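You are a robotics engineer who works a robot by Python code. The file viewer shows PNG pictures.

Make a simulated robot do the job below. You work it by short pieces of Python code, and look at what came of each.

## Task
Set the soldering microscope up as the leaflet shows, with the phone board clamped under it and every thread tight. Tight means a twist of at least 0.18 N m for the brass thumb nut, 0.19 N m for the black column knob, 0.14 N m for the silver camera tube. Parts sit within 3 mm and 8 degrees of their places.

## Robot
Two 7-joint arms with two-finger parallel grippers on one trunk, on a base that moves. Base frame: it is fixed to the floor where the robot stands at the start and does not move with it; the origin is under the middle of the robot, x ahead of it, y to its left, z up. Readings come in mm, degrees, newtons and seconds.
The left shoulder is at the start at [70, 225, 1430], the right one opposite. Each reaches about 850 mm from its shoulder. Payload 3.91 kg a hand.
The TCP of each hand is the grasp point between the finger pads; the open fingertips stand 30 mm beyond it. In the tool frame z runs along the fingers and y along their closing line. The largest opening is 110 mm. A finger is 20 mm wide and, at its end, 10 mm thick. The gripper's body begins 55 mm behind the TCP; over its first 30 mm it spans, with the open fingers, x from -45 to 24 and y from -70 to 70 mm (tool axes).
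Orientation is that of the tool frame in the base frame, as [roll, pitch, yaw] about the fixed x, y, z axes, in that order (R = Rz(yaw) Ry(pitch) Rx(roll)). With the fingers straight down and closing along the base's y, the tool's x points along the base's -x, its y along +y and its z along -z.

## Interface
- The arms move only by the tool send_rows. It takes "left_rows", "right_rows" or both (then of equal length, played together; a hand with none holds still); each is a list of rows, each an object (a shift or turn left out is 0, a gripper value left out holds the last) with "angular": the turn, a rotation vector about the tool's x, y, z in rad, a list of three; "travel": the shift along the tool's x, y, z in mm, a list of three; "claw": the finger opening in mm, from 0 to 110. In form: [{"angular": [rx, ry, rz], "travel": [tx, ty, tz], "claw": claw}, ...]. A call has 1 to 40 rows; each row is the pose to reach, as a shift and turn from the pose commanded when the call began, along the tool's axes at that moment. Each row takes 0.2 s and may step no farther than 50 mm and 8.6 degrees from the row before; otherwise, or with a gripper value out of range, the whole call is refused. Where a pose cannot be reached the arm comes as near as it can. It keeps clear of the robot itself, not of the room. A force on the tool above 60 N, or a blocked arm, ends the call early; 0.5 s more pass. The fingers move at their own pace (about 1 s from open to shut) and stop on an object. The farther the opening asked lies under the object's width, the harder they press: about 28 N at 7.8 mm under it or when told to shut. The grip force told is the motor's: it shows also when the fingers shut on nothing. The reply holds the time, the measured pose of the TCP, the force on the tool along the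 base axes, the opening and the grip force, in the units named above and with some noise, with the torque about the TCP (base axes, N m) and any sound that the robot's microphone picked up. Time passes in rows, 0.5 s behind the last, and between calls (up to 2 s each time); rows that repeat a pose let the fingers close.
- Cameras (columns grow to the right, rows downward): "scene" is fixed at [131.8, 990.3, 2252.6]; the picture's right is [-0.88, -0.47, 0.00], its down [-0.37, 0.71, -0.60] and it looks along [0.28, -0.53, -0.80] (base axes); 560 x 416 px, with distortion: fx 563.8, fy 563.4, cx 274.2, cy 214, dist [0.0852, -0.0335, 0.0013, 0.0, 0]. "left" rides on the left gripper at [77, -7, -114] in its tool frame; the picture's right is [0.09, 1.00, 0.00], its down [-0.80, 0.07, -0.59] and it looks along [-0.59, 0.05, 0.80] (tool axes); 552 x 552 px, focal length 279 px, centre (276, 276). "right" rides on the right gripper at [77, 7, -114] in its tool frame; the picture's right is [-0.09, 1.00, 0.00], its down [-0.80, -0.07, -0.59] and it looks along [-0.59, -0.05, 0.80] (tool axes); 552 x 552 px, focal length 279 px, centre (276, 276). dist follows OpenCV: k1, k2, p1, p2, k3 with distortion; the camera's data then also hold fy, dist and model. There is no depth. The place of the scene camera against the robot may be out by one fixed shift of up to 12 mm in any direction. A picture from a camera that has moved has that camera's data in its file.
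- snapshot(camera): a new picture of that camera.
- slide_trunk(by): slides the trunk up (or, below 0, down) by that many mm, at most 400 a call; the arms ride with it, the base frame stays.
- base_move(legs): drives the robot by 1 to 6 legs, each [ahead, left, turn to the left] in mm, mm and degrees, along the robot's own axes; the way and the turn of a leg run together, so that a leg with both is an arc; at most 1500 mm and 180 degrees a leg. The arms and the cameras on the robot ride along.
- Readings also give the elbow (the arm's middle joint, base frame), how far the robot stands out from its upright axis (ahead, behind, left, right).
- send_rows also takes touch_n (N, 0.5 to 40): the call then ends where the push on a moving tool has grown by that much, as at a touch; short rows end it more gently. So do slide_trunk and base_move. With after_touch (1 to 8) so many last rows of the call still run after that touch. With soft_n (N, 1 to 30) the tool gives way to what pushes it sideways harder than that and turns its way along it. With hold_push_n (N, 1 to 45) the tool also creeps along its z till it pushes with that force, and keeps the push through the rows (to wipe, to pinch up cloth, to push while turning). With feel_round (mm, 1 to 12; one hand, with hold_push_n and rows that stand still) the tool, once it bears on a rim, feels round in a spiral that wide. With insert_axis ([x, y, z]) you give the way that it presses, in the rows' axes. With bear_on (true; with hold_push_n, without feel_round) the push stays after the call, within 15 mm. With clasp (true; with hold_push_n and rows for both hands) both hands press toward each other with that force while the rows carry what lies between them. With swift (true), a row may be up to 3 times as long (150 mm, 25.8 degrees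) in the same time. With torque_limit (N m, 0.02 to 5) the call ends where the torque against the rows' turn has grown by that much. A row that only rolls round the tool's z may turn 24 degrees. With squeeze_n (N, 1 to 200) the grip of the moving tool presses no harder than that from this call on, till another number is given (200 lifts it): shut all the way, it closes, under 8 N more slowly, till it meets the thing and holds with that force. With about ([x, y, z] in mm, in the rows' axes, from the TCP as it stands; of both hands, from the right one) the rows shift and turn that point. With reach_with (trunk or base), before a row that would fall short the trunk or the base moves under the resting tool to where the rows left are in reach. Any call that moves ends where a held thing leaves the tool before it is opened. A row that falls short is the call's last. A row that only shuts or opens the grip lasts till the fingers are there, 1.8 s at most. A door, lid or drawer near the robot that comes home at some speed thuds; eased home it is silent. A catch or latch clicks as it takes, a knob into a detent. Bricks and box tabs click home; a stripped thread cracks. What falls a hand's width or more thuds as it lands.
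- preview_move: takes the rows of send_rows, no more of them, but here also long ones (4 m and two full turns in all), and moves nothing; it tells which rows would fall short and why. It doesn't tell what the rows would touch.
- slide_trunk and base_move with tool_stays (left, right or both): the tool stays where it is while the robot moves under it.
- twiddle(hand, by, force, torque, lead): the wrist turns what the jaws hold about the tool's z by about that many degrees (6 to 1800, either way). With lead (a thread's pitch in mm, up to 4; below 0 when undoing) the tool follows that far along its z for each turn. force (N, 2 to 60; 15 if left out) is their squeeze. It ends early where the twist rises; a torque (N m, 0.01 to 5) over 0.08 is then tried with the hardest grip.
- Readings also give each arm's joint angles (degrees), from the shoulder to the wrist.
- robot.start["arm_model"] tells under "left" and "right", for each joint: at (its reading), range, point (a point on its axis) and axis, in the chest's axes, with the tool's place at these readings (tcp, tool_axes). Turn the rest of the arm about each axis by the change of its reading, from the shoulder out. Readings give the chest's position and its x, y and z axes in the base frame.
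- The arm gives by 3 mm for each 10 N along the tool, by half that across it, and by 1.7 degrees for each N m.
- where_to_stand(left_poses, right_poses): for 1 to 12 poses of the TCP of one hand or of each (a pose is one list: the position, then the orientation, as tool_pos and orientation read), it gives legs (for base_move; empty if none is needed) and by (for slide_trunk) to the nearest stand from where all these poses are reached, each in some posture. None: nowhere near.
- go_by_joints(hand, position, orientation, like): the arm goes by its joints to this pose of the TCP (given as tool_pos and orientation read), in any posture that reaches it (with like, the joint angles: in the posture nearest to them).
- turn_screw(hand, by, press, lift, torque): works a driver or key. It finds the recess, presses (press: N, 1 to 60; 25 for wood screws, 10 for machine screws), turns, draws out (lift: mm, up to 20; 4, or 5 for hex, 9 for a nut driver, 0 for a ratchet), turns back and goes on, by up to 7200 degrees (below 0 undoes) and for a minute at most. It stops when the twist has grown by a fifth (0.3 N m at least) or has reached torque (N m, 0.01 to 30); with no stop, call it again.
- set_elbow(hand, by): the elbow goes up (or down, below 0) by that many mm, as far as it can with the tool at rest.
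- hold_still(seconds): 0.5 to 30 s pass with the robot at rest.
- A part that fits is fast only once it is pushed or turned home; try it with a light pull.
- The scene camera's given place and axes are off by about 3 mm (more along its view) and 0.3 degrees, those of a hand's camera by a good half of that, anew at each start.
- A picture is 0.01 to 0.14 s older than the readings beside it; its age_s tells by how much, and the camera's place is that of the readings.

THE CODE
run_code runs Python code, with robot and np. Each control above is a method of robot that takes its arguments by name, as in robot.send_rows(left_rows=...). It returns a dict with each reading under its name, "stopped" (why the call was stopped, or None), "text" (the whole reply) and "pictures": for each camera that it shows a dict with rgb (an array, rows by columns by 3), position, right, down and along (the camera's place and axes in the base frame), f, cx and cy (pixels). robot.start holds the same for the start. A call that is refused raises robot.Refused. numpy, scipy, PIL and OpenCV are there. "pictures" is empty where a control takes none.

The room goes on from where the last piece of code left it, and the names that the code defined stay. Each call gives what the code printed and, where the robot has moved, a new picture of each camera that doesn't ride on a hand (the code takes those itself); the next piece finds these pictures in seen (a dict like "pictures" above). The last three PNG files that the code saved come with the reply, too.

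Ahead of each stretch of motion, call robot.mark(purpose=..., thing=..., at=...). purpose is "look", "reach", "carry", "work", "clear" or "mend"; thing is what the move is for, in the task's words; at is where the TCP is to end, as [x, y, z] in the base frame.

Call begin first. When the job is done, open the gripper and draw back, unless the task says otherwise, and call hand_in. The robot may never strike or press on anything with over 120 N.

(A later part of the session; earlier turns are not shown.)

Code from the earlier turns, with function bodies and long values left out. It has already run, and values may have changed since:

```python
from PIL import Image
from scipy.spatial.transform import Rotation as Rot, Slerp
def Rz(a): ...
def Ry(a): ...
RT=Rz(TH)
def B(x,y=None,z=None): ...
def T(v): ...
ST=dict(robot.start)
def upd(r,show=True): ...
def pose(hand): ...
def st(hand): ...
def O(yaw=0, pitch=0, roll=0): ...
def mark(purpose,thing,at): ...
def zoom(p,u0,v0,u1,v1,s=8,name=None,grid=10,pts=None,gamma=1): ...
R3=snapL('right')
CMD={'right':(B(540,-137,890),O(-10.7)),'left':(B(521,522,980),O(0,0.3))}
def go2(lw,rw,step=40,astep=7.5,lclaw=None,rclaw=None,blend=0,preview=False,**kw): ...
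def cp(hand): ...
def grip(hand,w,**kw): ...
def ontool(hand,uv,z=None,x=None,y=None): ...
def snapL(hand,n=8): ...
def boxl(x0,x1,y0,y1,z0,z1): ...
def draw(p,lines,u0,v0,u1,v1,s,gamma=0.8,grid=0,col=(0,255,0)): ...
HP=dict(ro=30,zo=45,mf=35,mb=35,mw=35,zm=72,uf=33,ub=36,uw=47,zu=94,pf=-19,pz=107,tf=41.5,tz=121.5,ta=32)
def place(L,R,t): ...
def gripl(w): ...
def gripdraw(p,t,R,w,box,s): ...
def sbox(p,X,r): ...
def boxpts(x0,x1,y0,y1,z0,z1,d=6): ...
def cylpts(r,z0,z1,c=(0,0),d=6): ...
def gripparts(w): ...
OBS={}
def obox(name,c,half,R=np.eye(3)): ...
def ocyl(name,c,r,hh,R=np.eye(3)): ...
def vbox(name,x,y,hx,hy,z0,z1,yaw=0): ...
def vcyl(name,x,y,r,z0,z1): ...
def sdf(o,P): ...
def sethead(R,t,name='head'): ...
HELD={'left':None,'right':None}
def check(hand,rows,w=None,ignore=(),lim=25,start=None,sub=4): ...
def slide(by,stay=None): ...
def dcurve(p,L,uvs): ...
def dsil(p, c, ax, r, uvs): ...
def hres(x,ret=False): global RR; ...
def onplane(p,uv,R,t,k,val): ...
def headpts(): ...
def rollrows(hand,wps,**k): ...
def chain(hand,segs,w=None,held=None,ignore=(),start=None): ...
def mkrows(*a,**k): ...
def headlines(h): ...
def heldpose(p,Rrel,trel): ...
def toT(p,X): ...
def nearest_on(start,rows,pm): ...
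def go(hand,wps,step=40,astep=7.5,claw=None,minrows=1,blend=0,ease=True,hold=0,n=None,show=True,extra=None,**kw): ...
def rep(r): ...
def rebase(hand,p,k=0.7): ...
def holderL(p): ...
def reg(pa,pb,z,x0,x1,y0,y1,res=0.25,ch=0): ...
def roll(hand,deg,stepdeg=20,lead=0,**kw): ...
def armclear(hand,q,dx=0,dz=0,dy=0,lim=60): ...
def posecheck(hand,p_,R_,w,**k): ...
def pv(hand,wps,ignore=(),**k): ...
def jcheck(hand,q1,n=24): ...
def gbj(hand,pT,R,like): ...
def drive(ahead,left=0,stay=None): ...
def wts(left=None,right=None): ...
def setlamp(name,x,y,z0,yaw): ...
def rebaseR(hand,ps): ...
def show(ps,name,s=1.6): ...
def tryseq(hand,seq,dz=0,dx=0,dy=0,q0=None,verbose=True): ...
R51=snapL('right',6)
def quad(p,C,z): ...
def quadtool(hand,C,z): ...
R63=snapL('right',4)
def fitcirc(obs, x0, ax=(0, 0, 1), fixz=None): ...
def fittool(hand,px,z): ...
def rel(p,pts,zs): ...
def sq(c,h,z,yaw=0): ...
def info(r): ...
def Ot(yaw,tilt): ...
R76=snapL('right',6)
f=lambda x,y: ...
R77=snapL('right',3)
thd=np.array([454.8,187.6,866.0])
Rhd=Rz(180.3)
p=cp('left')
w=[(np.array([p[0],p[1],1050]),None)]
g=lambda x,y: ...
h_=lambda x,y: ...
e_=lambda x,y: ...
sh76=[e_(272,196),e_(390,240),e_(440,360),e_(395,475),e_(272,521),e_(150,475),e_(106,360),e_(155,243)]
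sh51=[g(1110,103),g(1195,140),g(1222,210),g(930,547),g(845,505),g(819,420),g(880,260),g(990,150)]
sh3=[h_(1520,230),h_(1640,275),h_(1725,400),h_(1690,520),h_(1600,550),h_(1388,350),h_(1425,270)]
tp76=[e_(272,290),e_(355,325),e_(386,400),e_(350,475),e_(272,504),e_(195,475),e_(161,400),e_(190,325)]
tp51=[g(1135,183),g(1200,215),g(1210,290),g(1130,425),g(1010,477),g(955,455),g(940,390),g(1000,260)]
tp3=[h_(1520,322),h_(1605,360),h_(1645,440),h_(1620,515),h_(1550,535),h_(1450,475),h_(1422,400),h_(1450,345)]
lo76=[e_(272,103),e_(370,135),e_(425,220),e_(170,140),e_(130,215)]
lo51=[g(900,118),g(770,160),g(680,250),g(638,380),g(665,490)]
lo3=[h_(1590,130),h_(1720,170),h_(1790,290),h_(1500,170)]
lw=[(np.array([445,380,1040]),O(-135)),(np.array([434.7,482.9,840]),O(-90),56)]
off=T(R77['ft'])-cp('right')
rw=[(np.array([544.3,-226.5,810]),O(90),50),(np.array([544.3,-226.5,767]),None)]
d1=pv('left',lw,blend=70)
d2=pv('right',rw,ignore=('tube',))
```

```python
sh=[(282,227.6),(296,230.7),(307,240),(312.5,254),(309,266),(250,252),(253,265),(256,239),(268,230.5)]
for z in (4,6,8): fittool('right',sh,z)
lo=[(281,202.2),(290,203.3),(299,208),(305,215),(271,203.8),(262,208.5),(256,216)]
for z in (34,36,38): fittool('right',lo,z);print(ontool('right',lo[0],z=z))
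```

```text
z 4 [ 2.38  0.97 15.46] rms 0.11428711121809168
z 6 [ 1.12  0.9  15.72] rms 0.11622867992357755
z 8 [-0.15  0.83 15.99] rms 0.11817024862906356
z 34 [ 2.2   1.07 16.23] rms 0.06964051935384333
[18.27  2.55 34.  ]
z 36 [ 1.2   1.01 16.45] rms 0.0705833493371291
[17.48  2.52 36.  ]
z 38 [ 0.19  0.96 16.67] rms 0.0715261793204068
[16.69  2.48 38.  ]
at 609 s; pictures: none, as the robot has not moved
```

```python
p=cp('right')+[-1.0,-1.4,-1.0]
go('right',[(p,None,40)],step=5,ease=False)
grip('right',0)
R79=snapL('right',6);zoom(R79,225,180,335,290,8,'b.png',10,None,1.2)
OBS.pop('tube');HELD['right']=np.vstack([cylpts(16,-3,36,d=6),cylpts(12.5,36,42,d=6)])
port=thd+Rhd@[-13.6,0,110];print(port)
w=[(np.array([540,-222,850]),None),(np.array([490,40,1050]),O(190)),(np.array([port[0],port[1],1052]),O(225)),(np.array([port[0],port[1],1032]),None)]
d=pv('right',w,blend=25)
```

```text
t 609.6 stopped: None | 
right T [ 541.84 -227.21  765.6 ] rpy [ 0.1 -0.3 89.8] F [0.7 0.5 0.7] M [0.02, -0.036, -0.02] w 39.9 0.1 q [72, 44, -125, 57, -42, 12, 22]
t 610.6 stopped: None | 
right T [ 541.58 -227.39  765.9 ] rpy [ 0.1 -0.3 89.8] F [-1.33 -0.04  0.9 ] M [-0.003, 0.01, 0.0] w 30.9 27.9 q [72, 44, -125, 57, -42, 12, 22]
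  fused right [ 541.22 -226.84  766.42] [ 0.09 -0.33 89.86] cmd [ 543.3 -227.9  766. ] [ 0.  0. 90.]
[468.4  187.67 976.  ]
22 rows: every row is in reach
clear: right [(4.9, 'held', 'table', 'row 1/22'), (14.0, 'held', 'head', 'row 22/22'), (16.9, 'fingers', 'table', 'row 1/22'), (24.3, 'fingers', 'head', 'row 22/22')]
at 611 s; pictures: scene, b.png
```

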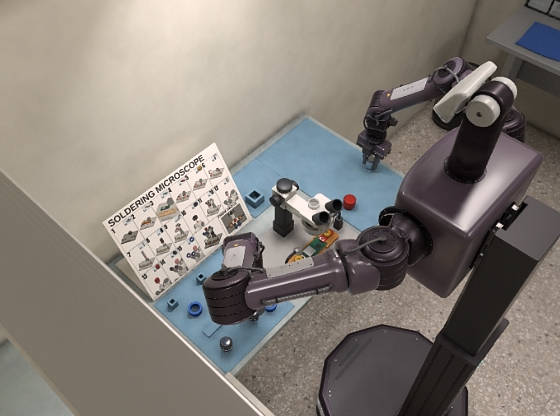

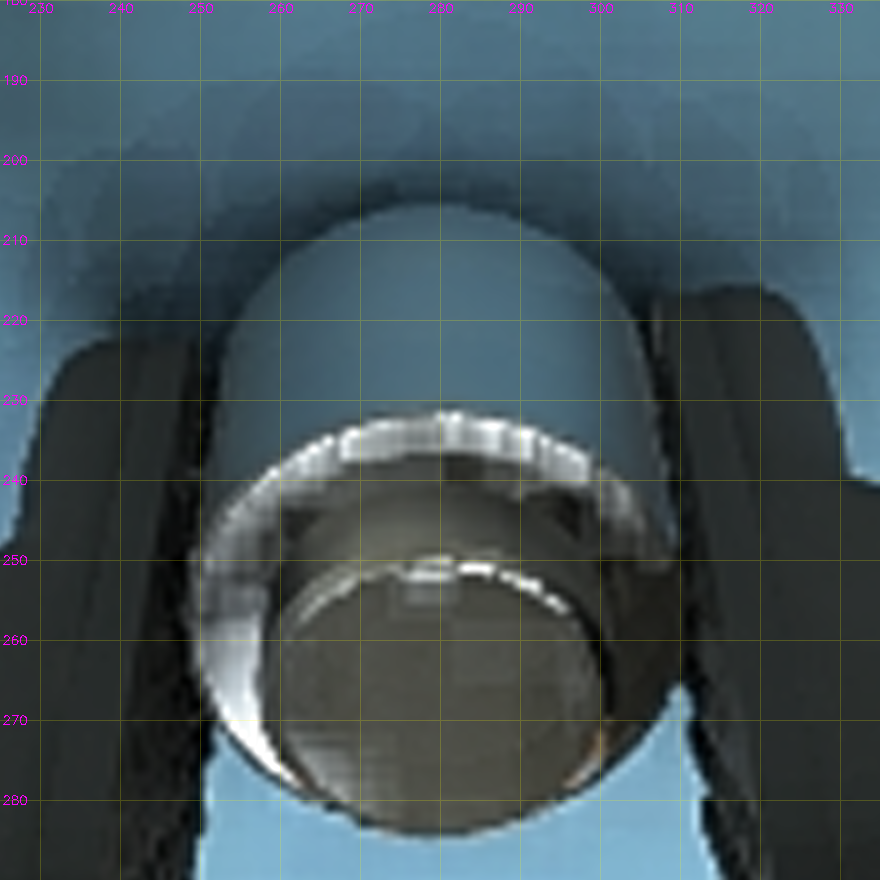

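```python
mark('carry','silver camera tube',[468.5,187.7,1014])
r=go('right',w,blend=25)
R80=snapL('right',6);show([R80],'a.png');zoom(R80,225,160,335,290,8,'b.png',10,None,1.2)
```

```text
t 616.2 stopped: None | 
right T [ 466.1   187.35 1032.2 ] rpy [  -0.5    0.4 -135.1] F [-0.32  0.43 -0.7 ] M [0.003, -0.01, 0.02] w 30.9 27.1 q [107, 13, -112, 104, -68, 12, -45]
  fused right [ 465.53  187.35 1033.63] [  -0.52    0.31 -135.13] cmd [ 468.4   187.67 1032.  ] [   0.    0. -135.]
at 616 s; pictures: scene, a.png, b.png
```

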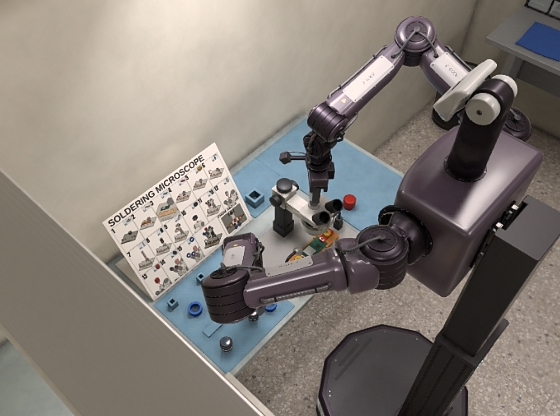

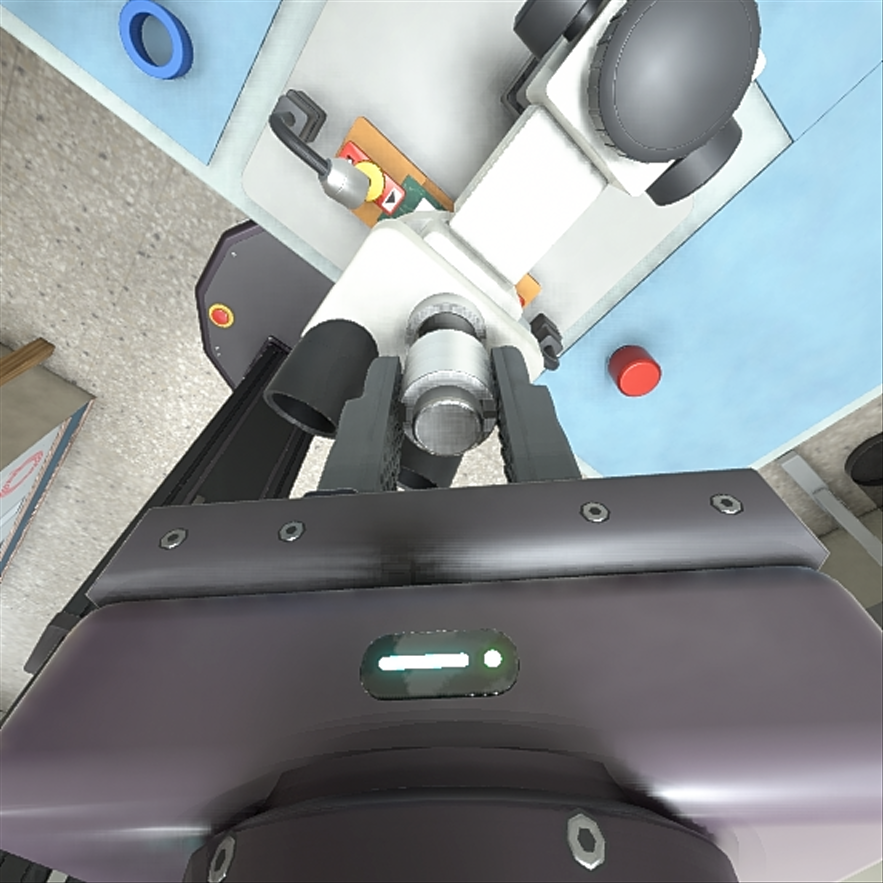

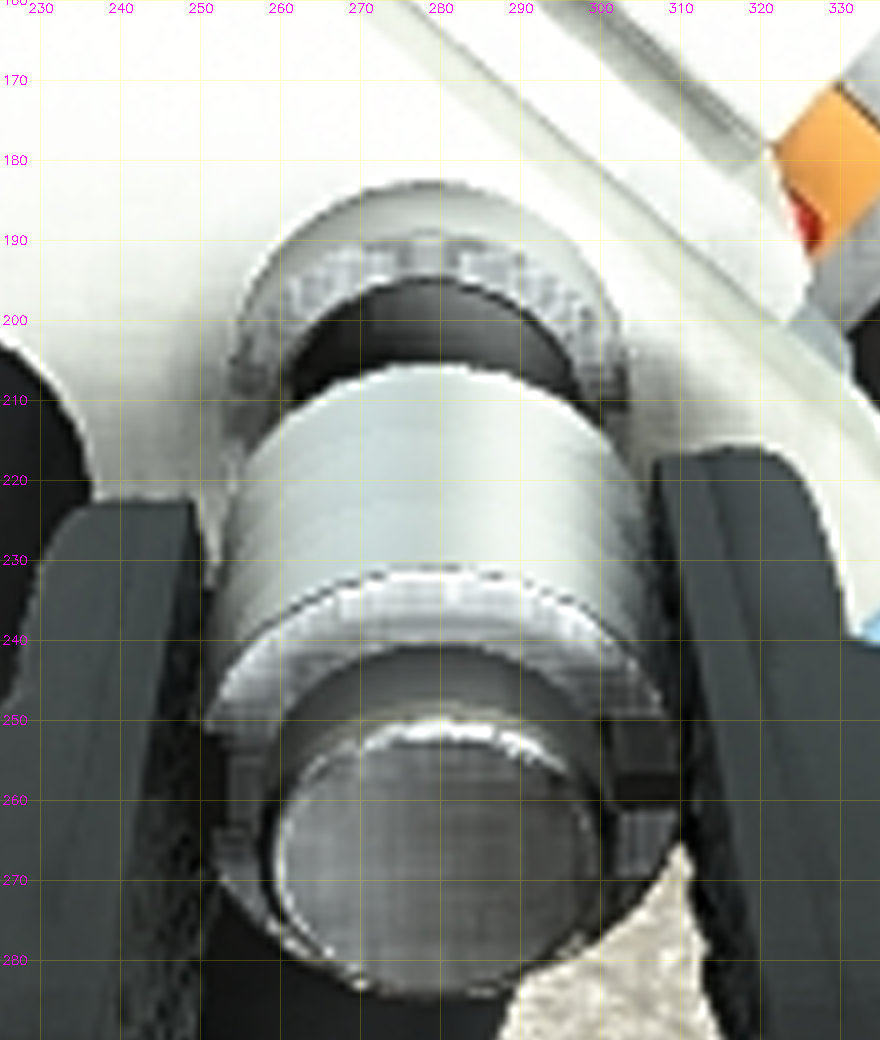

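```python
pi_=[(261.5,208),(265,200.5),(271,196),(279,194.5),(287,196),(294,201),(297,208)]
po=[(255,200),(260,190),(268,184.7),(278,182.6),(288,184.5),(297,191),(302,200)]
for z in (55,57.5,60): fittool('right',pi_,z);print(ontool('right',(279,194.5),z=z),ontool('right',(279,188.7),z=z))
for z in (66,68.5,71): fittool('right',po,z);print(ontool('right',(278.5,182.6),z=z))
lo=[(279,205.2),(289,206.8),(297,211),(303,218),(269,207),(261,211.5),(255.5,219)]
for z in (33,35): fittool('right',lo,z);print(ontool('right',lo[0],z=z))
sh=[(279,231),(292,233.5),(302,240.5),(308,250),(266,234),(257,241),(251,250)]
for z in (3,5): fittool('right',sh,z);print(ontool('right',sh[0],z=z))
tp=[(279,249.5),(291,252.5),(299,261),(299.5,272),(279,284),(262,277),(259,267),(262,258),(268,252.5)]
for z in (-4,-2): fittool('right',tp,z)
```

```text
z 55 [ 3.48  0.48 11.71] rms 0.09986397961945642
[15.01  1.34 55.  ] [18.62  1.64 55.  ]
z 57.5 [ 2.39  0.41 11.88] rms 0.10134365143599507
[14.1   1.28 57.5 ] [17.76  1.59 57.5 ]
z 60 [ 1.31  0.34 12.06] rms 0.10282332325251803
[13.19  1.22 60.  ] [16.9   1.53 60.  ]
z 66 [ 2.51 -0.13 16.43] rms 0.11443947551032299
[18.81  1.42 66.  ]
z 68.5 [ 1.48 -0.2  16.66] rms 0.11603133079445616
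[18.    1.37 68.5 ]
z 71 [ 0.45 -0.28 16.88] rms 0.11762318607859329
[17.2   1.31 71.  ]
z 33 [ 1.68  0.23 15.47] rms 0.07502025109259619
[17.05  1.34 33.  ]
z 35 [ 0.66  0.16 15.68] rms 0.07604283686605157
[16.24  1.28 35.  ]
z 3 [ 2.2   0.09 14.44] rms 0.12284702374196413
[16.74  1.08  3.  ]
z 5 [ 0.93  0.01 14.69] rms 0.12495189197637199
[15.71  1.01  5.  ]
z -4 [ 0.89 -0.07  9.99] rms 0.11396006563587134
z -2 [-0.49 -0.16 10.17] rms 0.11603723010996828
at 616 s; pictures: none, as the robot has not moved
```

```python
p=cp('right')+[0.3,0.3,0]
r=go('right',[(np.array([p[0],p[1],1004]),None)],step=2.5,ease=False,touch_n=6)
R81=snapL('right',6);zoom(R81,225,160,335,290,7,'b.png',10,None,1.2)
```

```text
t 618.8 stopped: stopped in row 11 (right hand): the force on the tool changed by as much as was asked; the commanded pose now lies on the row's line, as far along as the tool got | 
right T [ 465.36  186.63 1011.9 ] rpy [  -0.2    0.4 -135.1] F [-2.25  1.06  0.3 ] M [-0.16, -0.136, -0.04] w 30.9 28.2 q [105, 12, -114, 103, -66, 9, -46]
  fused right [ 465.85  186.72 1012.97] [  -0.13    0.36 -135.07] cmd [ 468.61  187.89 1011.95] [   0.    0. -135.]
at 619 s; pictures: scene, b.png
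```

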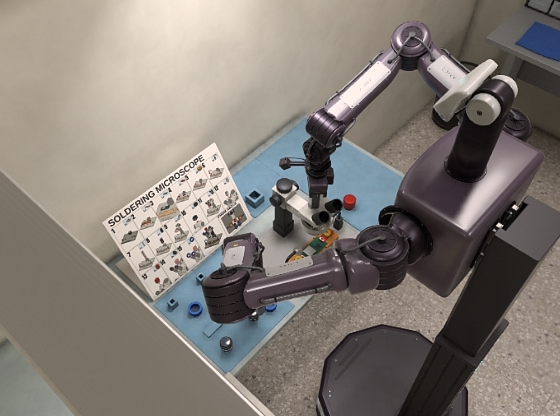

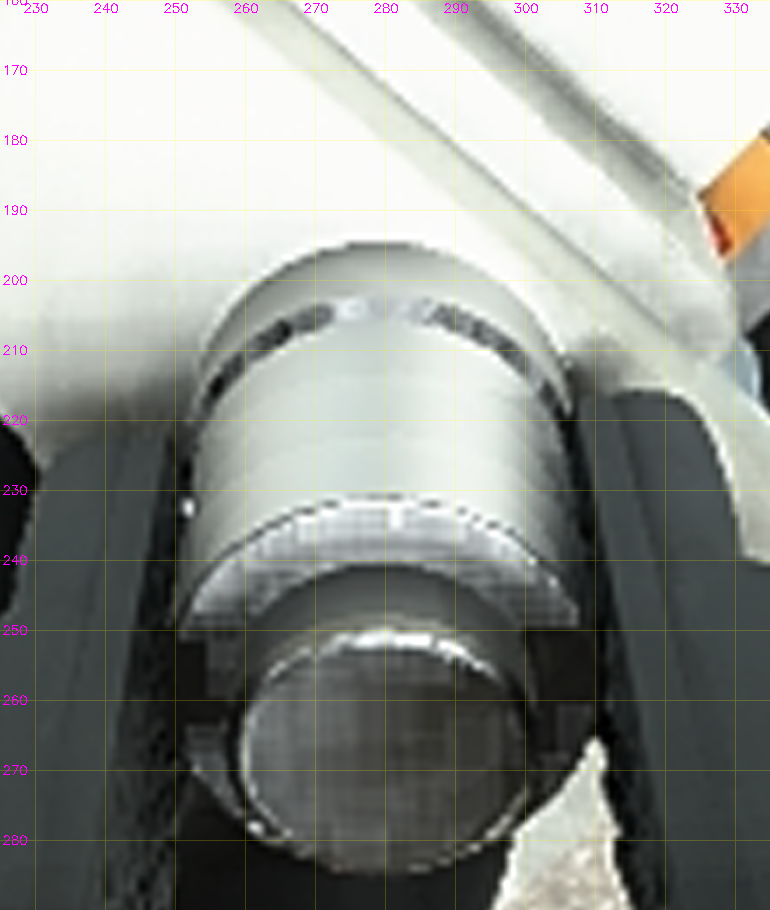

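```python
mark('work','silver camera tube',[466,187,1009])
dT=np.array([-0.5,0.3,0]);dt=CMD['right'][1].T@B(dT)
n=10;deg=180
rows=[{'travel':[float(dt[0]),float(dt[1]),0]}]+[{'angular':[0,0,float(np.radians(deg*(i+1)/n))],'travel':[float(dt[0]),float(dt[1]),0]} for i in range(n)]
print(robot.preview_move(right_rows=rows)['text'])
r=upd(robot.send_rows(right_rows=rows,hold_push_n=4,torque_limit=0.13));st('right');info(r)
R82=snapL('right',6);show([R82],'a.png');zoom(R82,225,160,335,290,7,'b.png',10,None,1.2)
```

```text
every row is in reach
t 621.5 stopped: None | 
right T [ 468.5   188.82 1011.3 ] rpy [-0.2 -0.7 44.6] F [-1.07  1.68  4.1 ] M [-0.077, -0.331, 0.03] w 30.9 28.3 q [87, 16, -94, 99, -85, -4, 128]
['time: 621.5', "right joints allow a turn about the tool's z of: [40.0, -330.0]"]
  fused right [ 467.56  188.55 1011.46] [-0.17 -0.74 44.57] cmd [ 468.61  187.89 1011.95] [   0.    0. -135.]
at 621 s; pictures: scene, a.png, b.png
```

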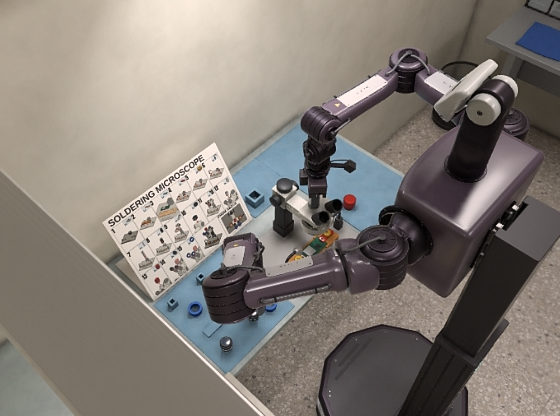

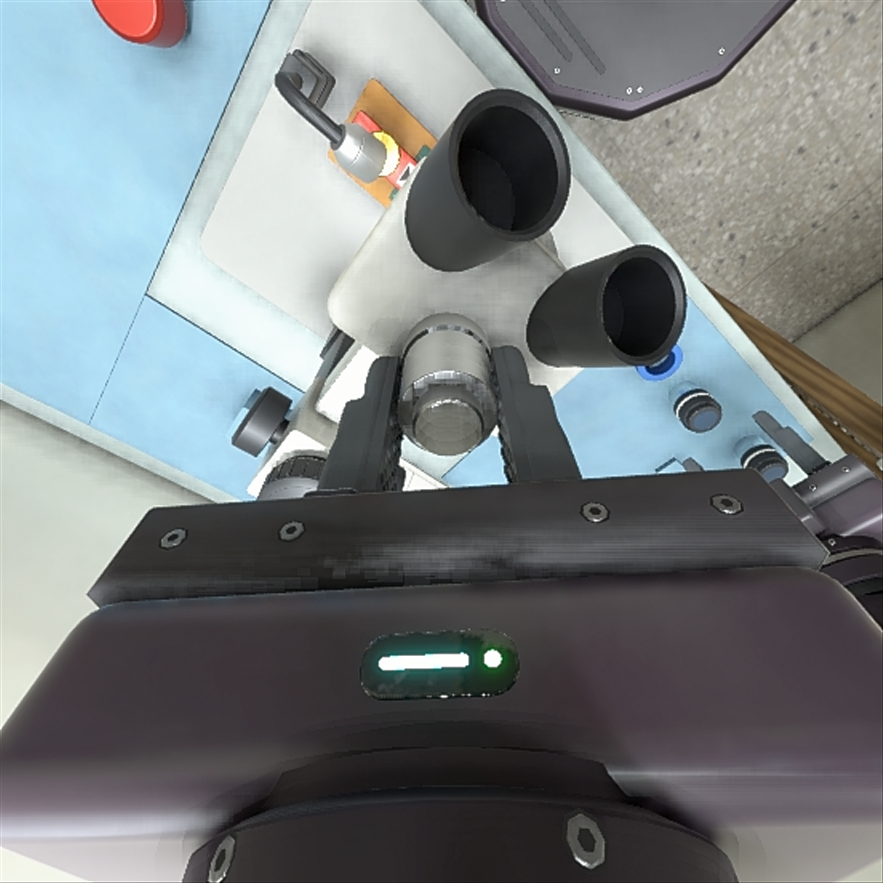

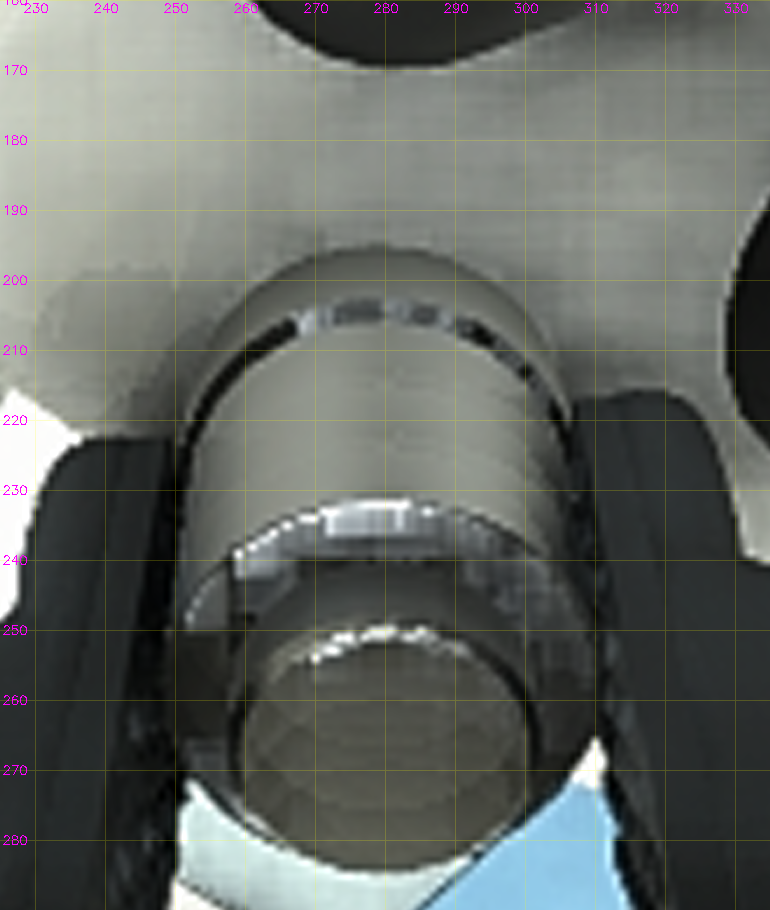

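```python
Rn=pose('right')[1];rv=Rn.T@B(np.radians([-0.15,-0.7,0]))
r=upd(robot.send_rows(right_rows=[{'angular':[float(v) for v in rv],'travel':[0,0,0]}]*2,about=[0,0,36]));st('right')
r=upd(robot.twiddle(hand='right',by=1800,force=15,torque=0.19,lead=0.8));st('right');info(r);print(ST['right_elbow'])
R83=snapL('right',6);show([R83],'a.png');zoom(R83,225,160,335,290,7,'b.png',10,None,1.2)
```

```text
t 622.0 stopped: None | 
right T [ 467.75  188.93 1011.5 ] rpy [-0.3 -0.9 44.8] F [-1.28  2.87  5.6 ] M [-0.008, -0.126, -0.04] w 30.9 28.2 q [88, 16, -96, 99, -83, -4, 129]
t 689.4 stopped: the twist at the wrist rose to the torque asked for | fingers rolled: 872.0 strokes: 7 stopped: the twist at the wrist rose to the torque asked for
right T [ 466.25  188.32 1010.6 ] rpy [-0.6 -0.7 93.7] F [-0.2   0.36 -1.  ] M [-0.037, 0.021, -0.01] w 48.4 0.0 q [90, 16, -98, 100, -81, -2, 80]
['time: 689.4', 'fingers rolled: 872.0', 'strokes: 7', 'stopped: the twist at the wrist rose to the torque asked for']
[376.0, -197.1, 1315.2]
  fused right [ 465.91  187.74 1011.23] [-0.58 -0.73 93.66] cmd [ 468.61  187.89 1011.95] [   0.    0. -135.]
at 689 s; pictures: scene, a.png, b.png
```

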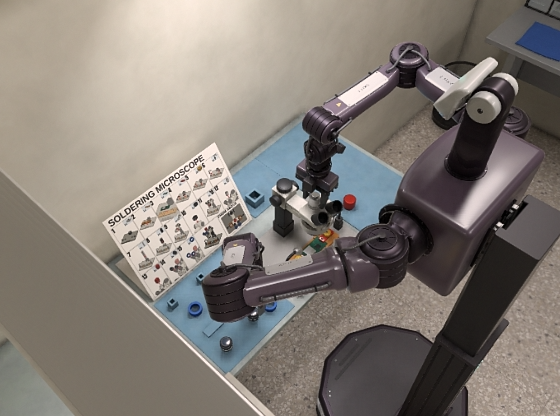

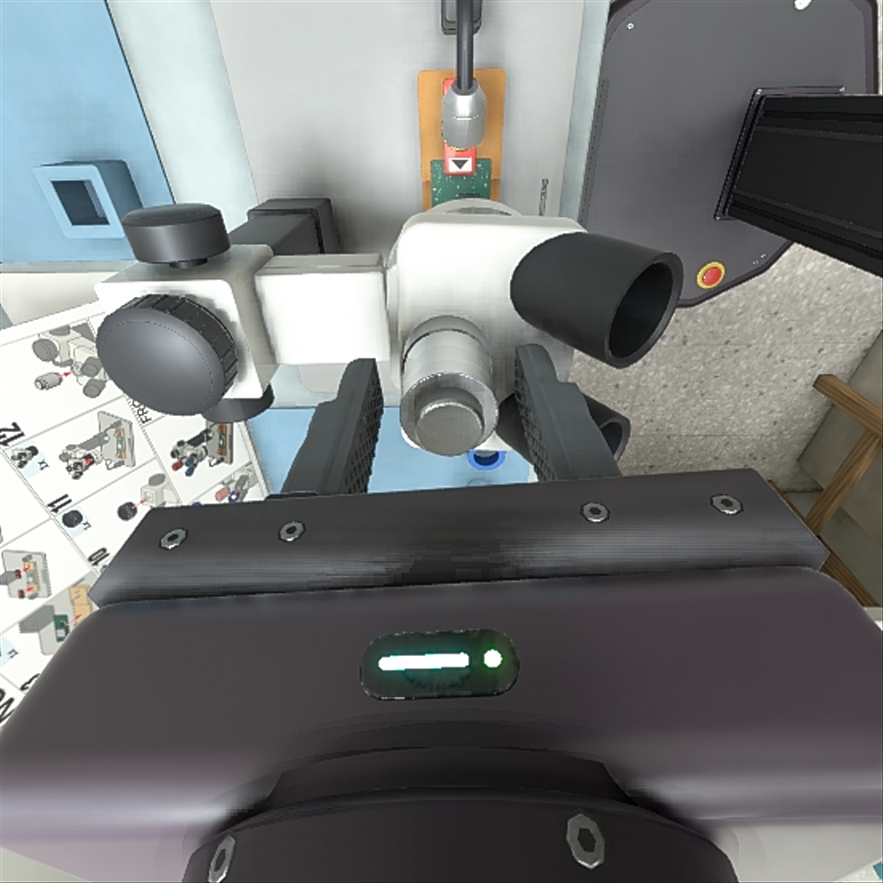

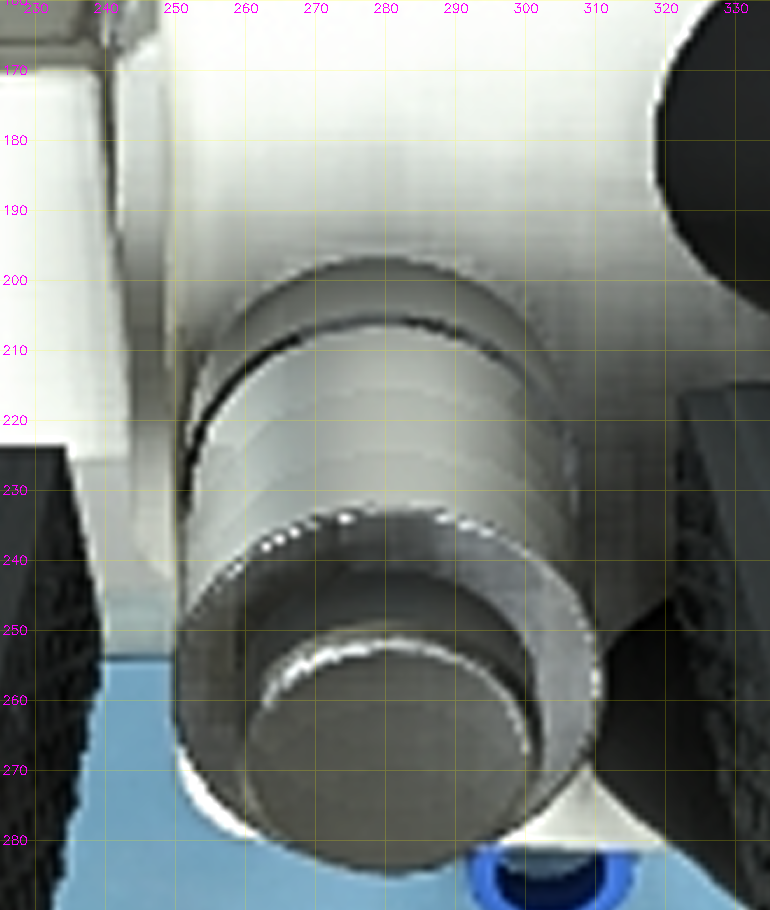

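```python
CMD['right']=(R83['ft'].copy(),R83['fR'].copy());HELD['right']=None
vcyl('tube',466.5,187.7,16,976,1007);vcyl('tube',466.3,187.7,10.5,1007,1015)
mark('clear','silver camera tube',[466,188,1062])
p=cp('right')
w=[(np.array([p[0]-0.6,p[1],1062]),None)]
if pv('right',w,step=20)>3:
    go('right',w,step=20)
    R84=snapL('right',8)
    w=[(np.array([480,20,1050]),O(90)),(np.array([486.5,-35.5,835]),O(90),64)]
    if pv('right',w,blend=50)>8:
        mark('reach','red camera',[485.5,-35.8,765])
        go('right',w,blend=50)
        R85=snapL('right',6);show([R84,R85],'a.png')
        Image.fromarray(np.hstack([zoom(R85,230,140,330,260,6,None,10,None,0.8),zoom(R51,465,215,552,310,7.58,None,10,None,0.6)[:720],zoom(R63,450,150,545,235,8.47,None,10,None,0.6)[:720]][:2])).save('b.png');zoom(R63,450,150,545,235,8,'c.png',10,None,0.6)
```

```text
4 rows: every row is in reach
clear: right [(7.7, 'fingers', 'tube', 'row 2/4'), (8.2, 'fingers', 'head', 'row 1/4')]
t 690.8 stopped: None | 
Traceback (most recent call last):
  File "code204", line 7, in <module>
    go('right',w,step=20)
    ~~^^^^^^^^^^^^^^^^^^^
  File "code74", line 16, in go
    else: CMD[hand]=endpose(CMD[hand],base[-1])
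                    ~~~~~~~^^^^^^^^^^^^^^^^^^^^
  File "code19", line 4, in endpose
    p0,R0_=start;return p0+R0_@np.array(row['travel']),R0_@rv(row['angular'])
                                                           ~~^^^^^^^^^^^^^^^^
TypeError: 'numpy.ndarray' object is not callable
at 691 s; pictures: scene
```

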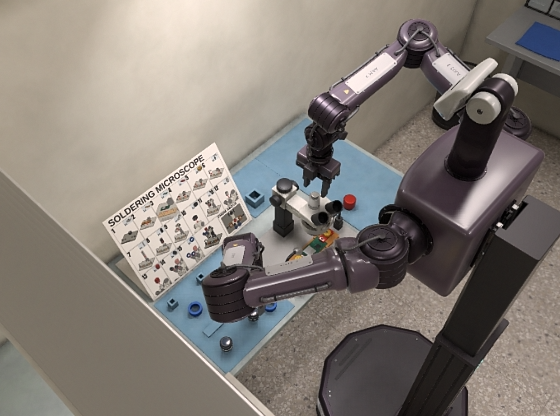

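```python
rv=lambda v:Rot.from_rotvec(v).as_matrix()
import types,dis
def globs(fn):
    out=set()
    def walk(co):
        for i in dis.get_instructions(co):
            if i.opname in('LOAD_GLOBAL',): out.add(i.argval)
        for c in co.co_consts:
            if isinstance(c,types.CodeType): walk(c)
    walk(fn.__code__);return out
used={}
for nm,fn in list(globals().items()):
    if isinstance(fn,types.FunctionType) and fn.__globals__ is globals():
        for g_ in globs(fn):
            if g_ in globals() and not isinstance(globals()[g_],(types.FunctionType,types.ModuleType,type)): used.setdefault(g_,[]).append(nm)
print({k_:(type(globals()[k_]).__name__,v[:3]) for k_,v in used.items()})
CMD['right']=(B(w[0][0]),CMD['right'][1]);st('right')
R84=snapL('right',8)
w=[(np.array([480,20,1050]),O(90)),(np.array([486.5,-35.5,835]),O(90),64)]
print(pv('right',w,blend=50))
```

```text
{'robot': ('Robot', ['snap', 'pv', 'go']), 'AMn': ('dict', ['fk', 'ik', 'margin']), 'RT': ('ndarray', ['B', 'T', 'yawof']), 'ST': ('dict', ['upd', 'pose', 'st']), 'DOWN': ('ndarray', ['yawof', 'O', 'Ot']), 'CMD': ('dict', ['pv', 'go', 'snapL']), 'CAMT': ('dict', ['tcp_for_cam']), 'BL': ('ndarray', ['leaf']), 'BR': ('ndarray', ['leaf']), 'LU': ('ndarray', ['leaf']), 'LOG': ('list', ['snapL', 'nomR']), 'rng': ('Generator', ['sols']), 'HE': ('dict', ['toolview', 'projtool', 'ontool']), 'fo': ('dict', ['fres']), 'NOM': ('dict', ['fres', 'fuse']), 'gx': ('ndarray', ['rend']), 'G': ('ndarray', ['rend']), 'mask': ('ndarray', ['fb', 'boardfit']), 't0': ('ndarray', ['fb', 'boardfit']), 'cobj': ('ndarray', ['boardfit']), 'SR0': ('ndarray', ['setscene']), 'SP0': ('ndarray', ['setscene']), 'kp': ('list', ['fs']), 'S0': ('dict', ['fs']), 'SX': ('ndarray', ['snapS']), 'OBS': ('dict', ['obox', 'ocyl', 'sethead']),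 'HP': ('dict', ['sethead', 'headpts']), 'HELD': ('dict', ['check', 'chain', 'jcheck']), 'L0': ('dict', ['hres']), 'keys': ('list', ['hres']), 'Rh': ('ndarray', ['hres']), 'L13': ('dict', ['hres']), 'S4': ('dict', ['hres']), 'L9': ('dict', ['hres']), 'L19': ('dict', ['hres']), 'L1': ('dict', ['hres']), 'L20': ('dict', ['hres'])}
right T [ 466.48  187.86 1064.1 ] rpy [-0.6 -0.7 93.7] F [-0.66  0.14  0.2 ] M [0.01, -0.039, 0.03] w 48.4 0.0 q [103, 15, -103, 104, -77, 10, 85]
  fused right [ 465.59  187.2  1064.74] [-0.59 -0.74 93.68] cmd [ 465.31  187.74 1062.  ] [-0.58 -0.73 93.66]
11 rows: every row is in reach
clear: right [(21.2, 'fingers', 'tube', 'row 1/11')]
21.2
at 691 s; pictures: scene
```

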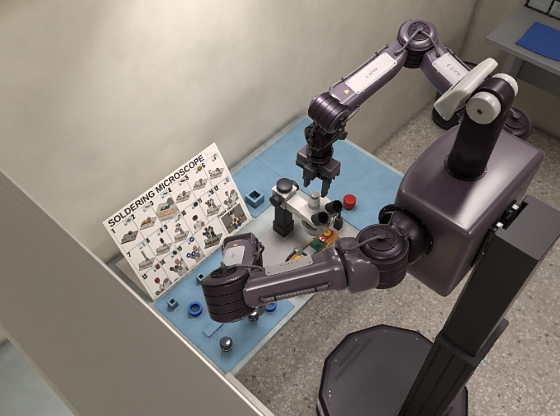

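```python
mark('reach','red camera',[485.5,-35.8,765])
go('right',w,blend=50)
R85=snapL('right',6);show([R84,R85],'a.png')
Image.fromarray(np.hstack([zoom(R85,230,140,330,260,6,None,10,None,0.8),zoom(R51,465,205,552,325,6,None,10,None,0.6),zoom(R63,450,135,545,255,6,None,10,None,0.6)])).save('b.png')
```

```text
t 693.5 stopped: None | 
right T [486.21 -36.4  834.5 ] rpy [-0.2 -0.1 90.4] F [-0.01 -0.73 -0.6 ] M [0.032, -0.002, -0.02] w 64.3 0.0 q [84, 41, -125, 94, -51, -7, 51]
  fused right [487.18 -36.31 835.37] [-0.18 -0.09 90.38] cmd [486.5 -35.5 835. ] [ 0. -0. 90.]
at 693 s; pictures: scene, a.png, b.png
```

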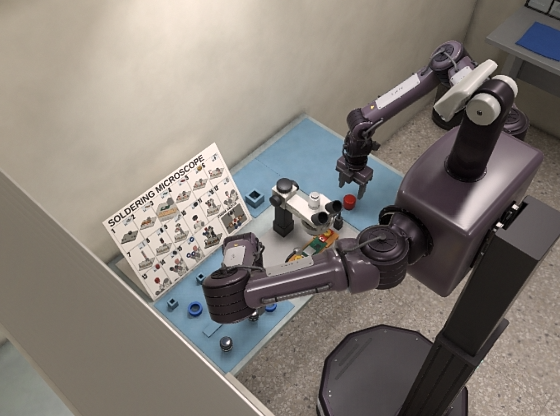

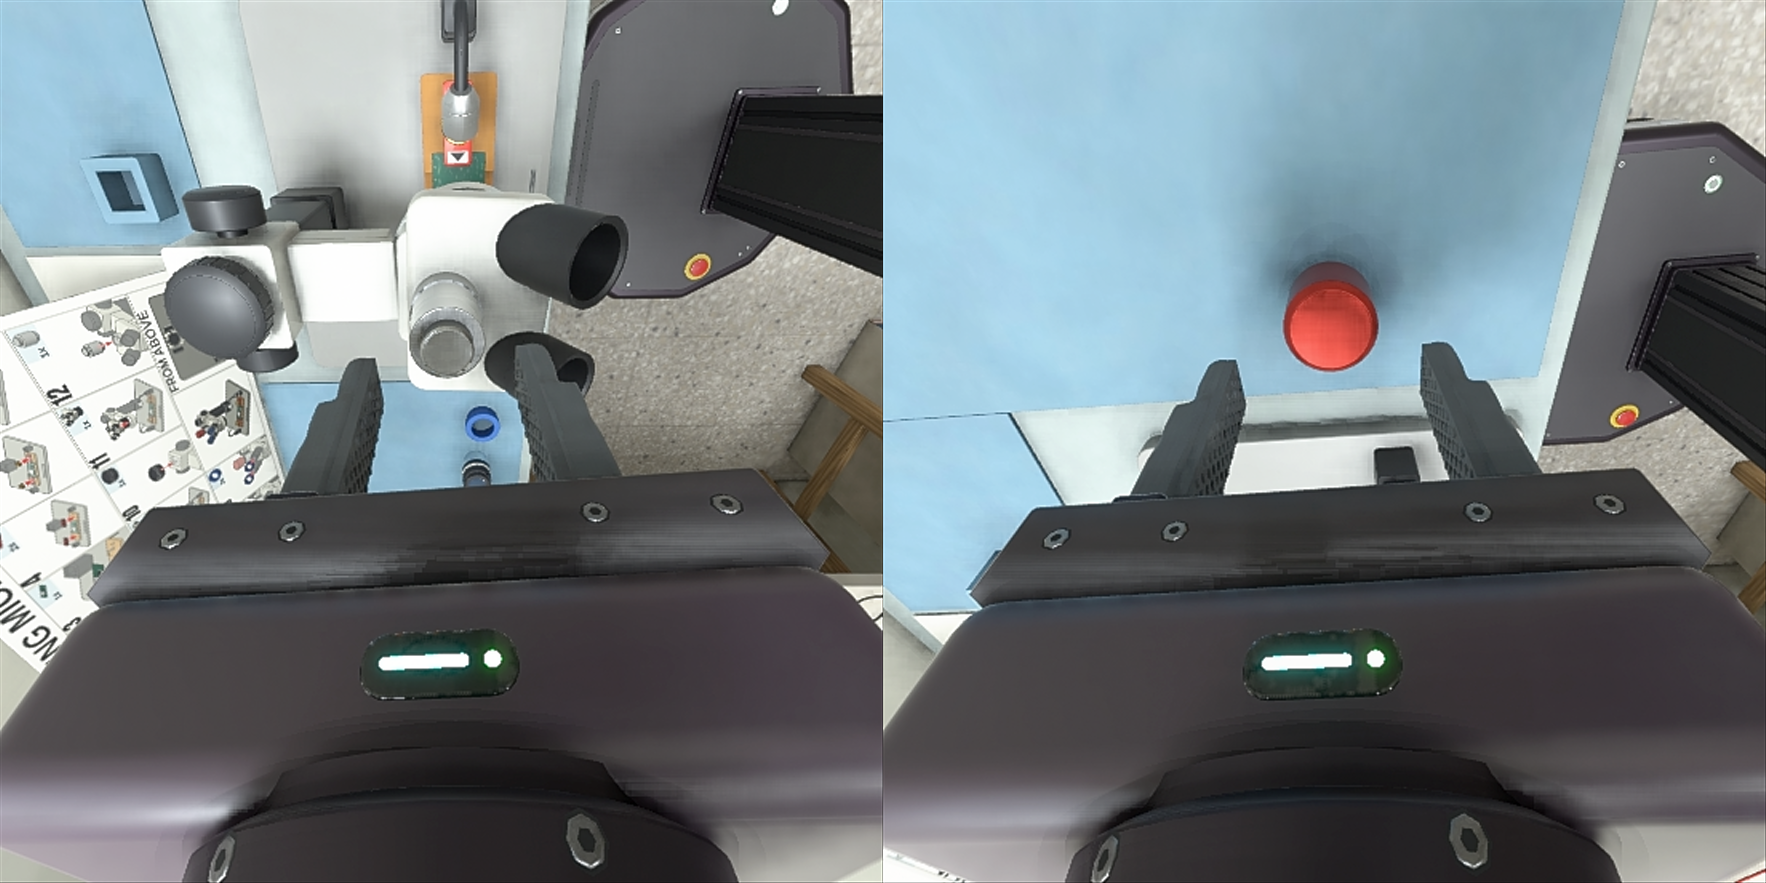

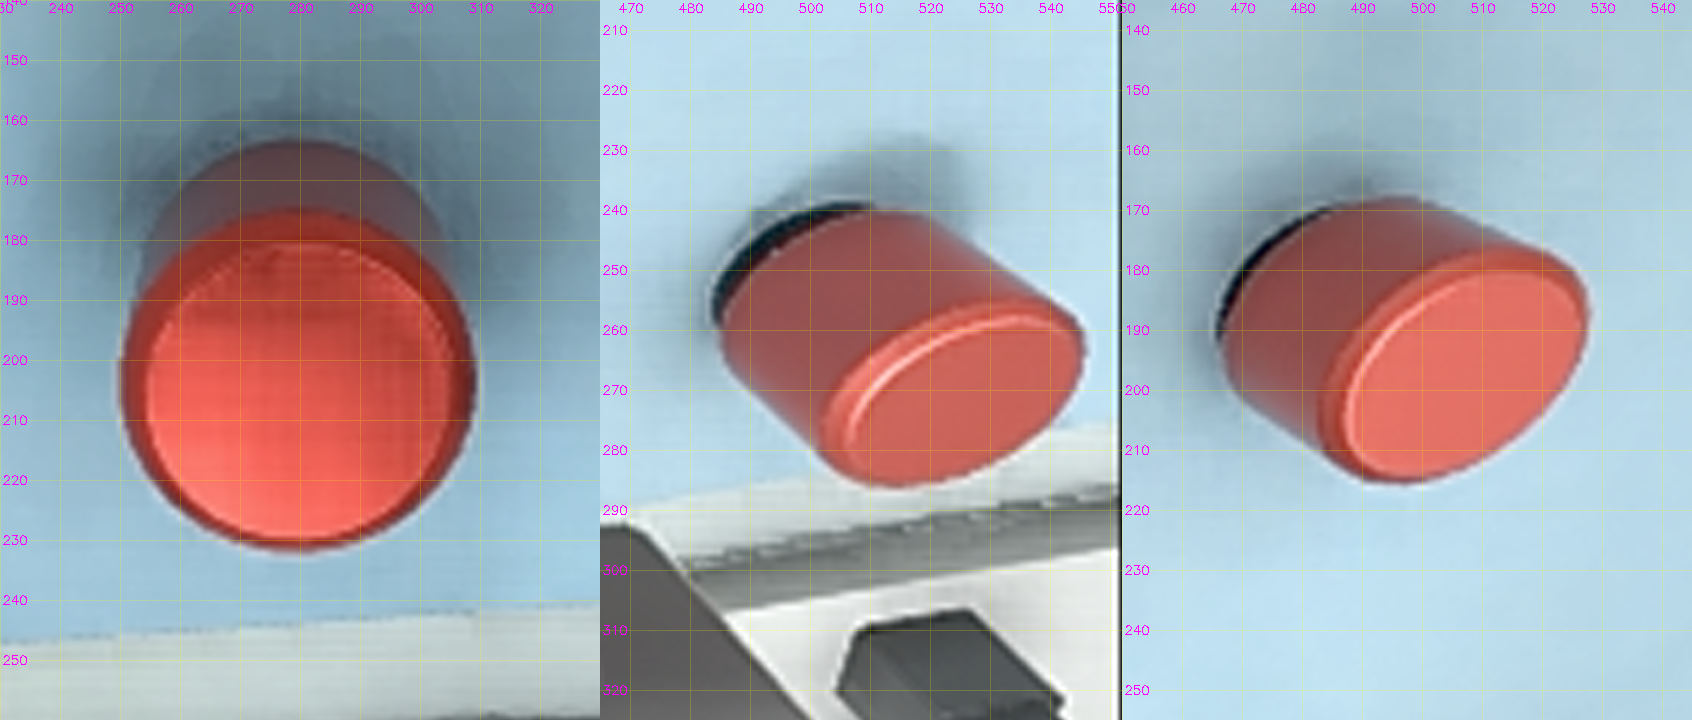

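```python
u85=[(280,174.6),(296,179),(306,189),(309.5,203),(304,220),(280,232),(256,221),(249.7,203),(253,190),(264,179)]
u51=[(531,254.5),(518,257),(507,265),(502,276),(504,282)];u63=[(513,176),(500,179.5),(488,190),(482.5,204),(485,212)]
fitcirc([(R85,u85),(R51,u51),(R63,u63)],[485,-36,765,21])
l85=[(279,163.2),(290,165),(300,172),(305,182),(268,165.3),(259,172),(254,181)];l51=[(512,239.5),(498,243),(488,252),(485,261)];l63=[(493,167.8),(480,171.5),(470,181),(466.7,192)]
fitcirc([(R85,l85),(R51,l51),(R63,l63)],[485,-36,735,21])
fitcirc([(R85,u85)],[485,-36,765,21],fixz=765)
```

```text
[486.48 -37.12 762.22  20.85] rms 0.4603404462304883
[486.51 -36.97 731.46  20.51] rms 0.4524955244913278
[486.62 -38.1  765.    20.7 ] rms 0.06316716375431244
at 693 s; pictures: none, as the robot has not moved
```

```python
r=go('right',[(np.array([485.9,-36.3,800]),O(89.7),58),(np.array([485.9,-36.3,765.5]),None)],step=20)
R86=snapL('right',6)
if np.linalg.norm(T(R86['ft'])[:2]-[486.5,-37.1])<2.2:
    grip('right',0);R87=snapL('right',6);zoom(R87,220,165,340,305,7,'b.png',10,None,0.8)
else: zoom(R86,220,165,340,305,7,'b.png',10,None,0.8)
```

```text
t 694.9 stopped: None | 
right T [487.68 -37.25 764.9 ] rpy [-0.1  0.  90. ] F [ 0.25 -0.55  0.6 ] M [-0.034, 0.012, 0.03] w 58.1 0.0 q [73, 37, -122, 82, -46, -8, 46]
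  fused right [486.7  -37.45 765.96] [-0.03 -0.01 89.97] cmd [485.9 -36.3 765.5] [ 0.  -0.  89.7]
t 696.2 stopped: None | 
right T [487.54 -37.5  765.4 ] rpy [-0.1  0.3 90. ] F [ 0.47 -0.6   1.8 ] M [-0.016, -0.056, -0.02] w 41.0 27.7 q [73, 36, -122, 82, -46, -9, 46]
  fused right [487.48 -37.99 766.04] [-0.12  0.26 90.04] cmd [485.9 -36.3 765.5] [ 0.  -0.  89.7]
at 696 s; pictures: scene, b.png
```

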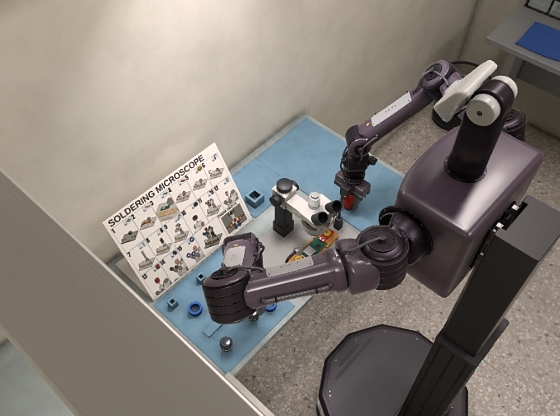

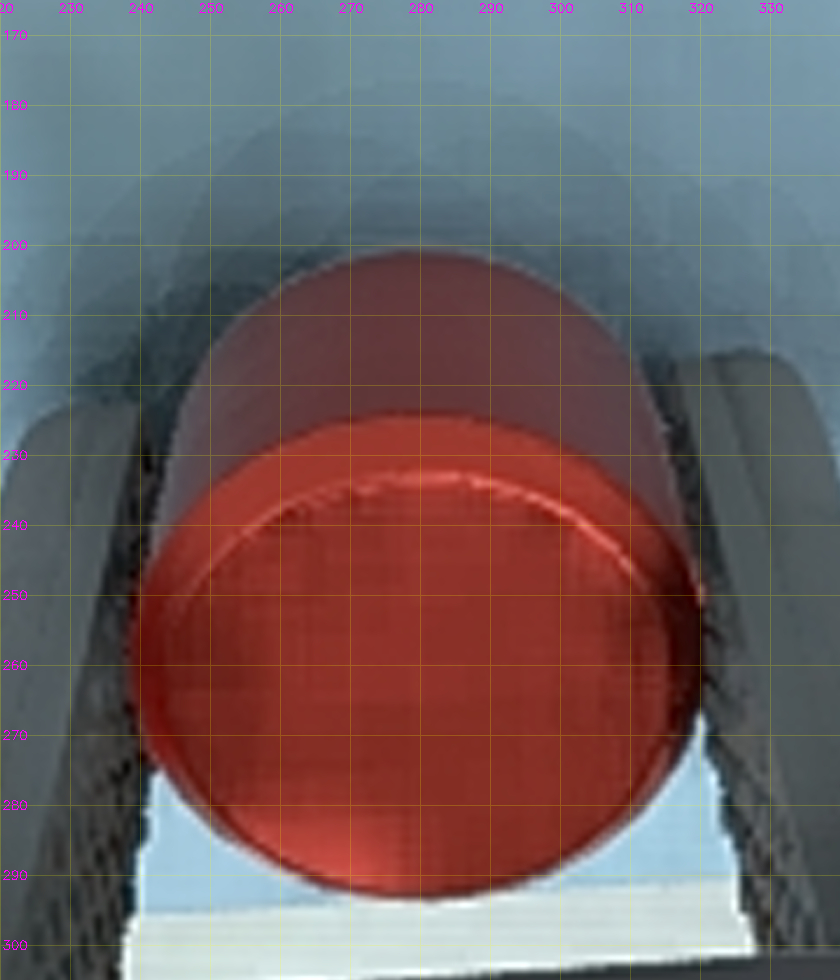

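```python
OBS.pop('redcam');HELD['right']=np.vstack([cylpts(21,0,34,d=6),cylpts(18,34,41,d=6)])
Rtilt=RT@Ry(-0.6)@RT.T
w=[(np.array([484,-34,850]),None),(np.array([472,70,1075]),None),(np.array([465.5,188,1075]),Rtilt@O(90)),(np.array([465.5,188,1063]),None)]
d=pv('right',w,blend=30)
if d>4:
    mark('carry','red camera',[466,187.6,1047])
    go('right',w,blend=30)
    R88=snapL('right',6);show([R88],'a.png');zoom(R88,220,150,340,305,7,'b.png',10,None,1.0)
```

```text
13 rows: every row is in reach
clear: right [(5.3, 'held', 'table', 'row 1/13'), (6.9, 'held', 'tube', 'row 13/13'), (16.3, 'fingers', 'table', 'row 1/13'), (20.6, 'fingers', 'tube', 'row 13/13')]
t 699.3 stopped: None | 
right T [ 464.55  186.94 1063.3 ] rpy [-0.8 -0.1 90.3] F [ 0.41  0.01 -0.7 ] M [-0.003, 0.01, 0.04] w 41.0 28.4 q [112, 13, -111, 106, -69, 15, 92]
  fused right [ 464.51  187.23 1064.24] [-0.82 -0.06 90.35] cmd [ 465.5  188.  1063. ] [-0.6 -0.  90. ]
at 699 s; pictures: scene, a.png, b.png
```

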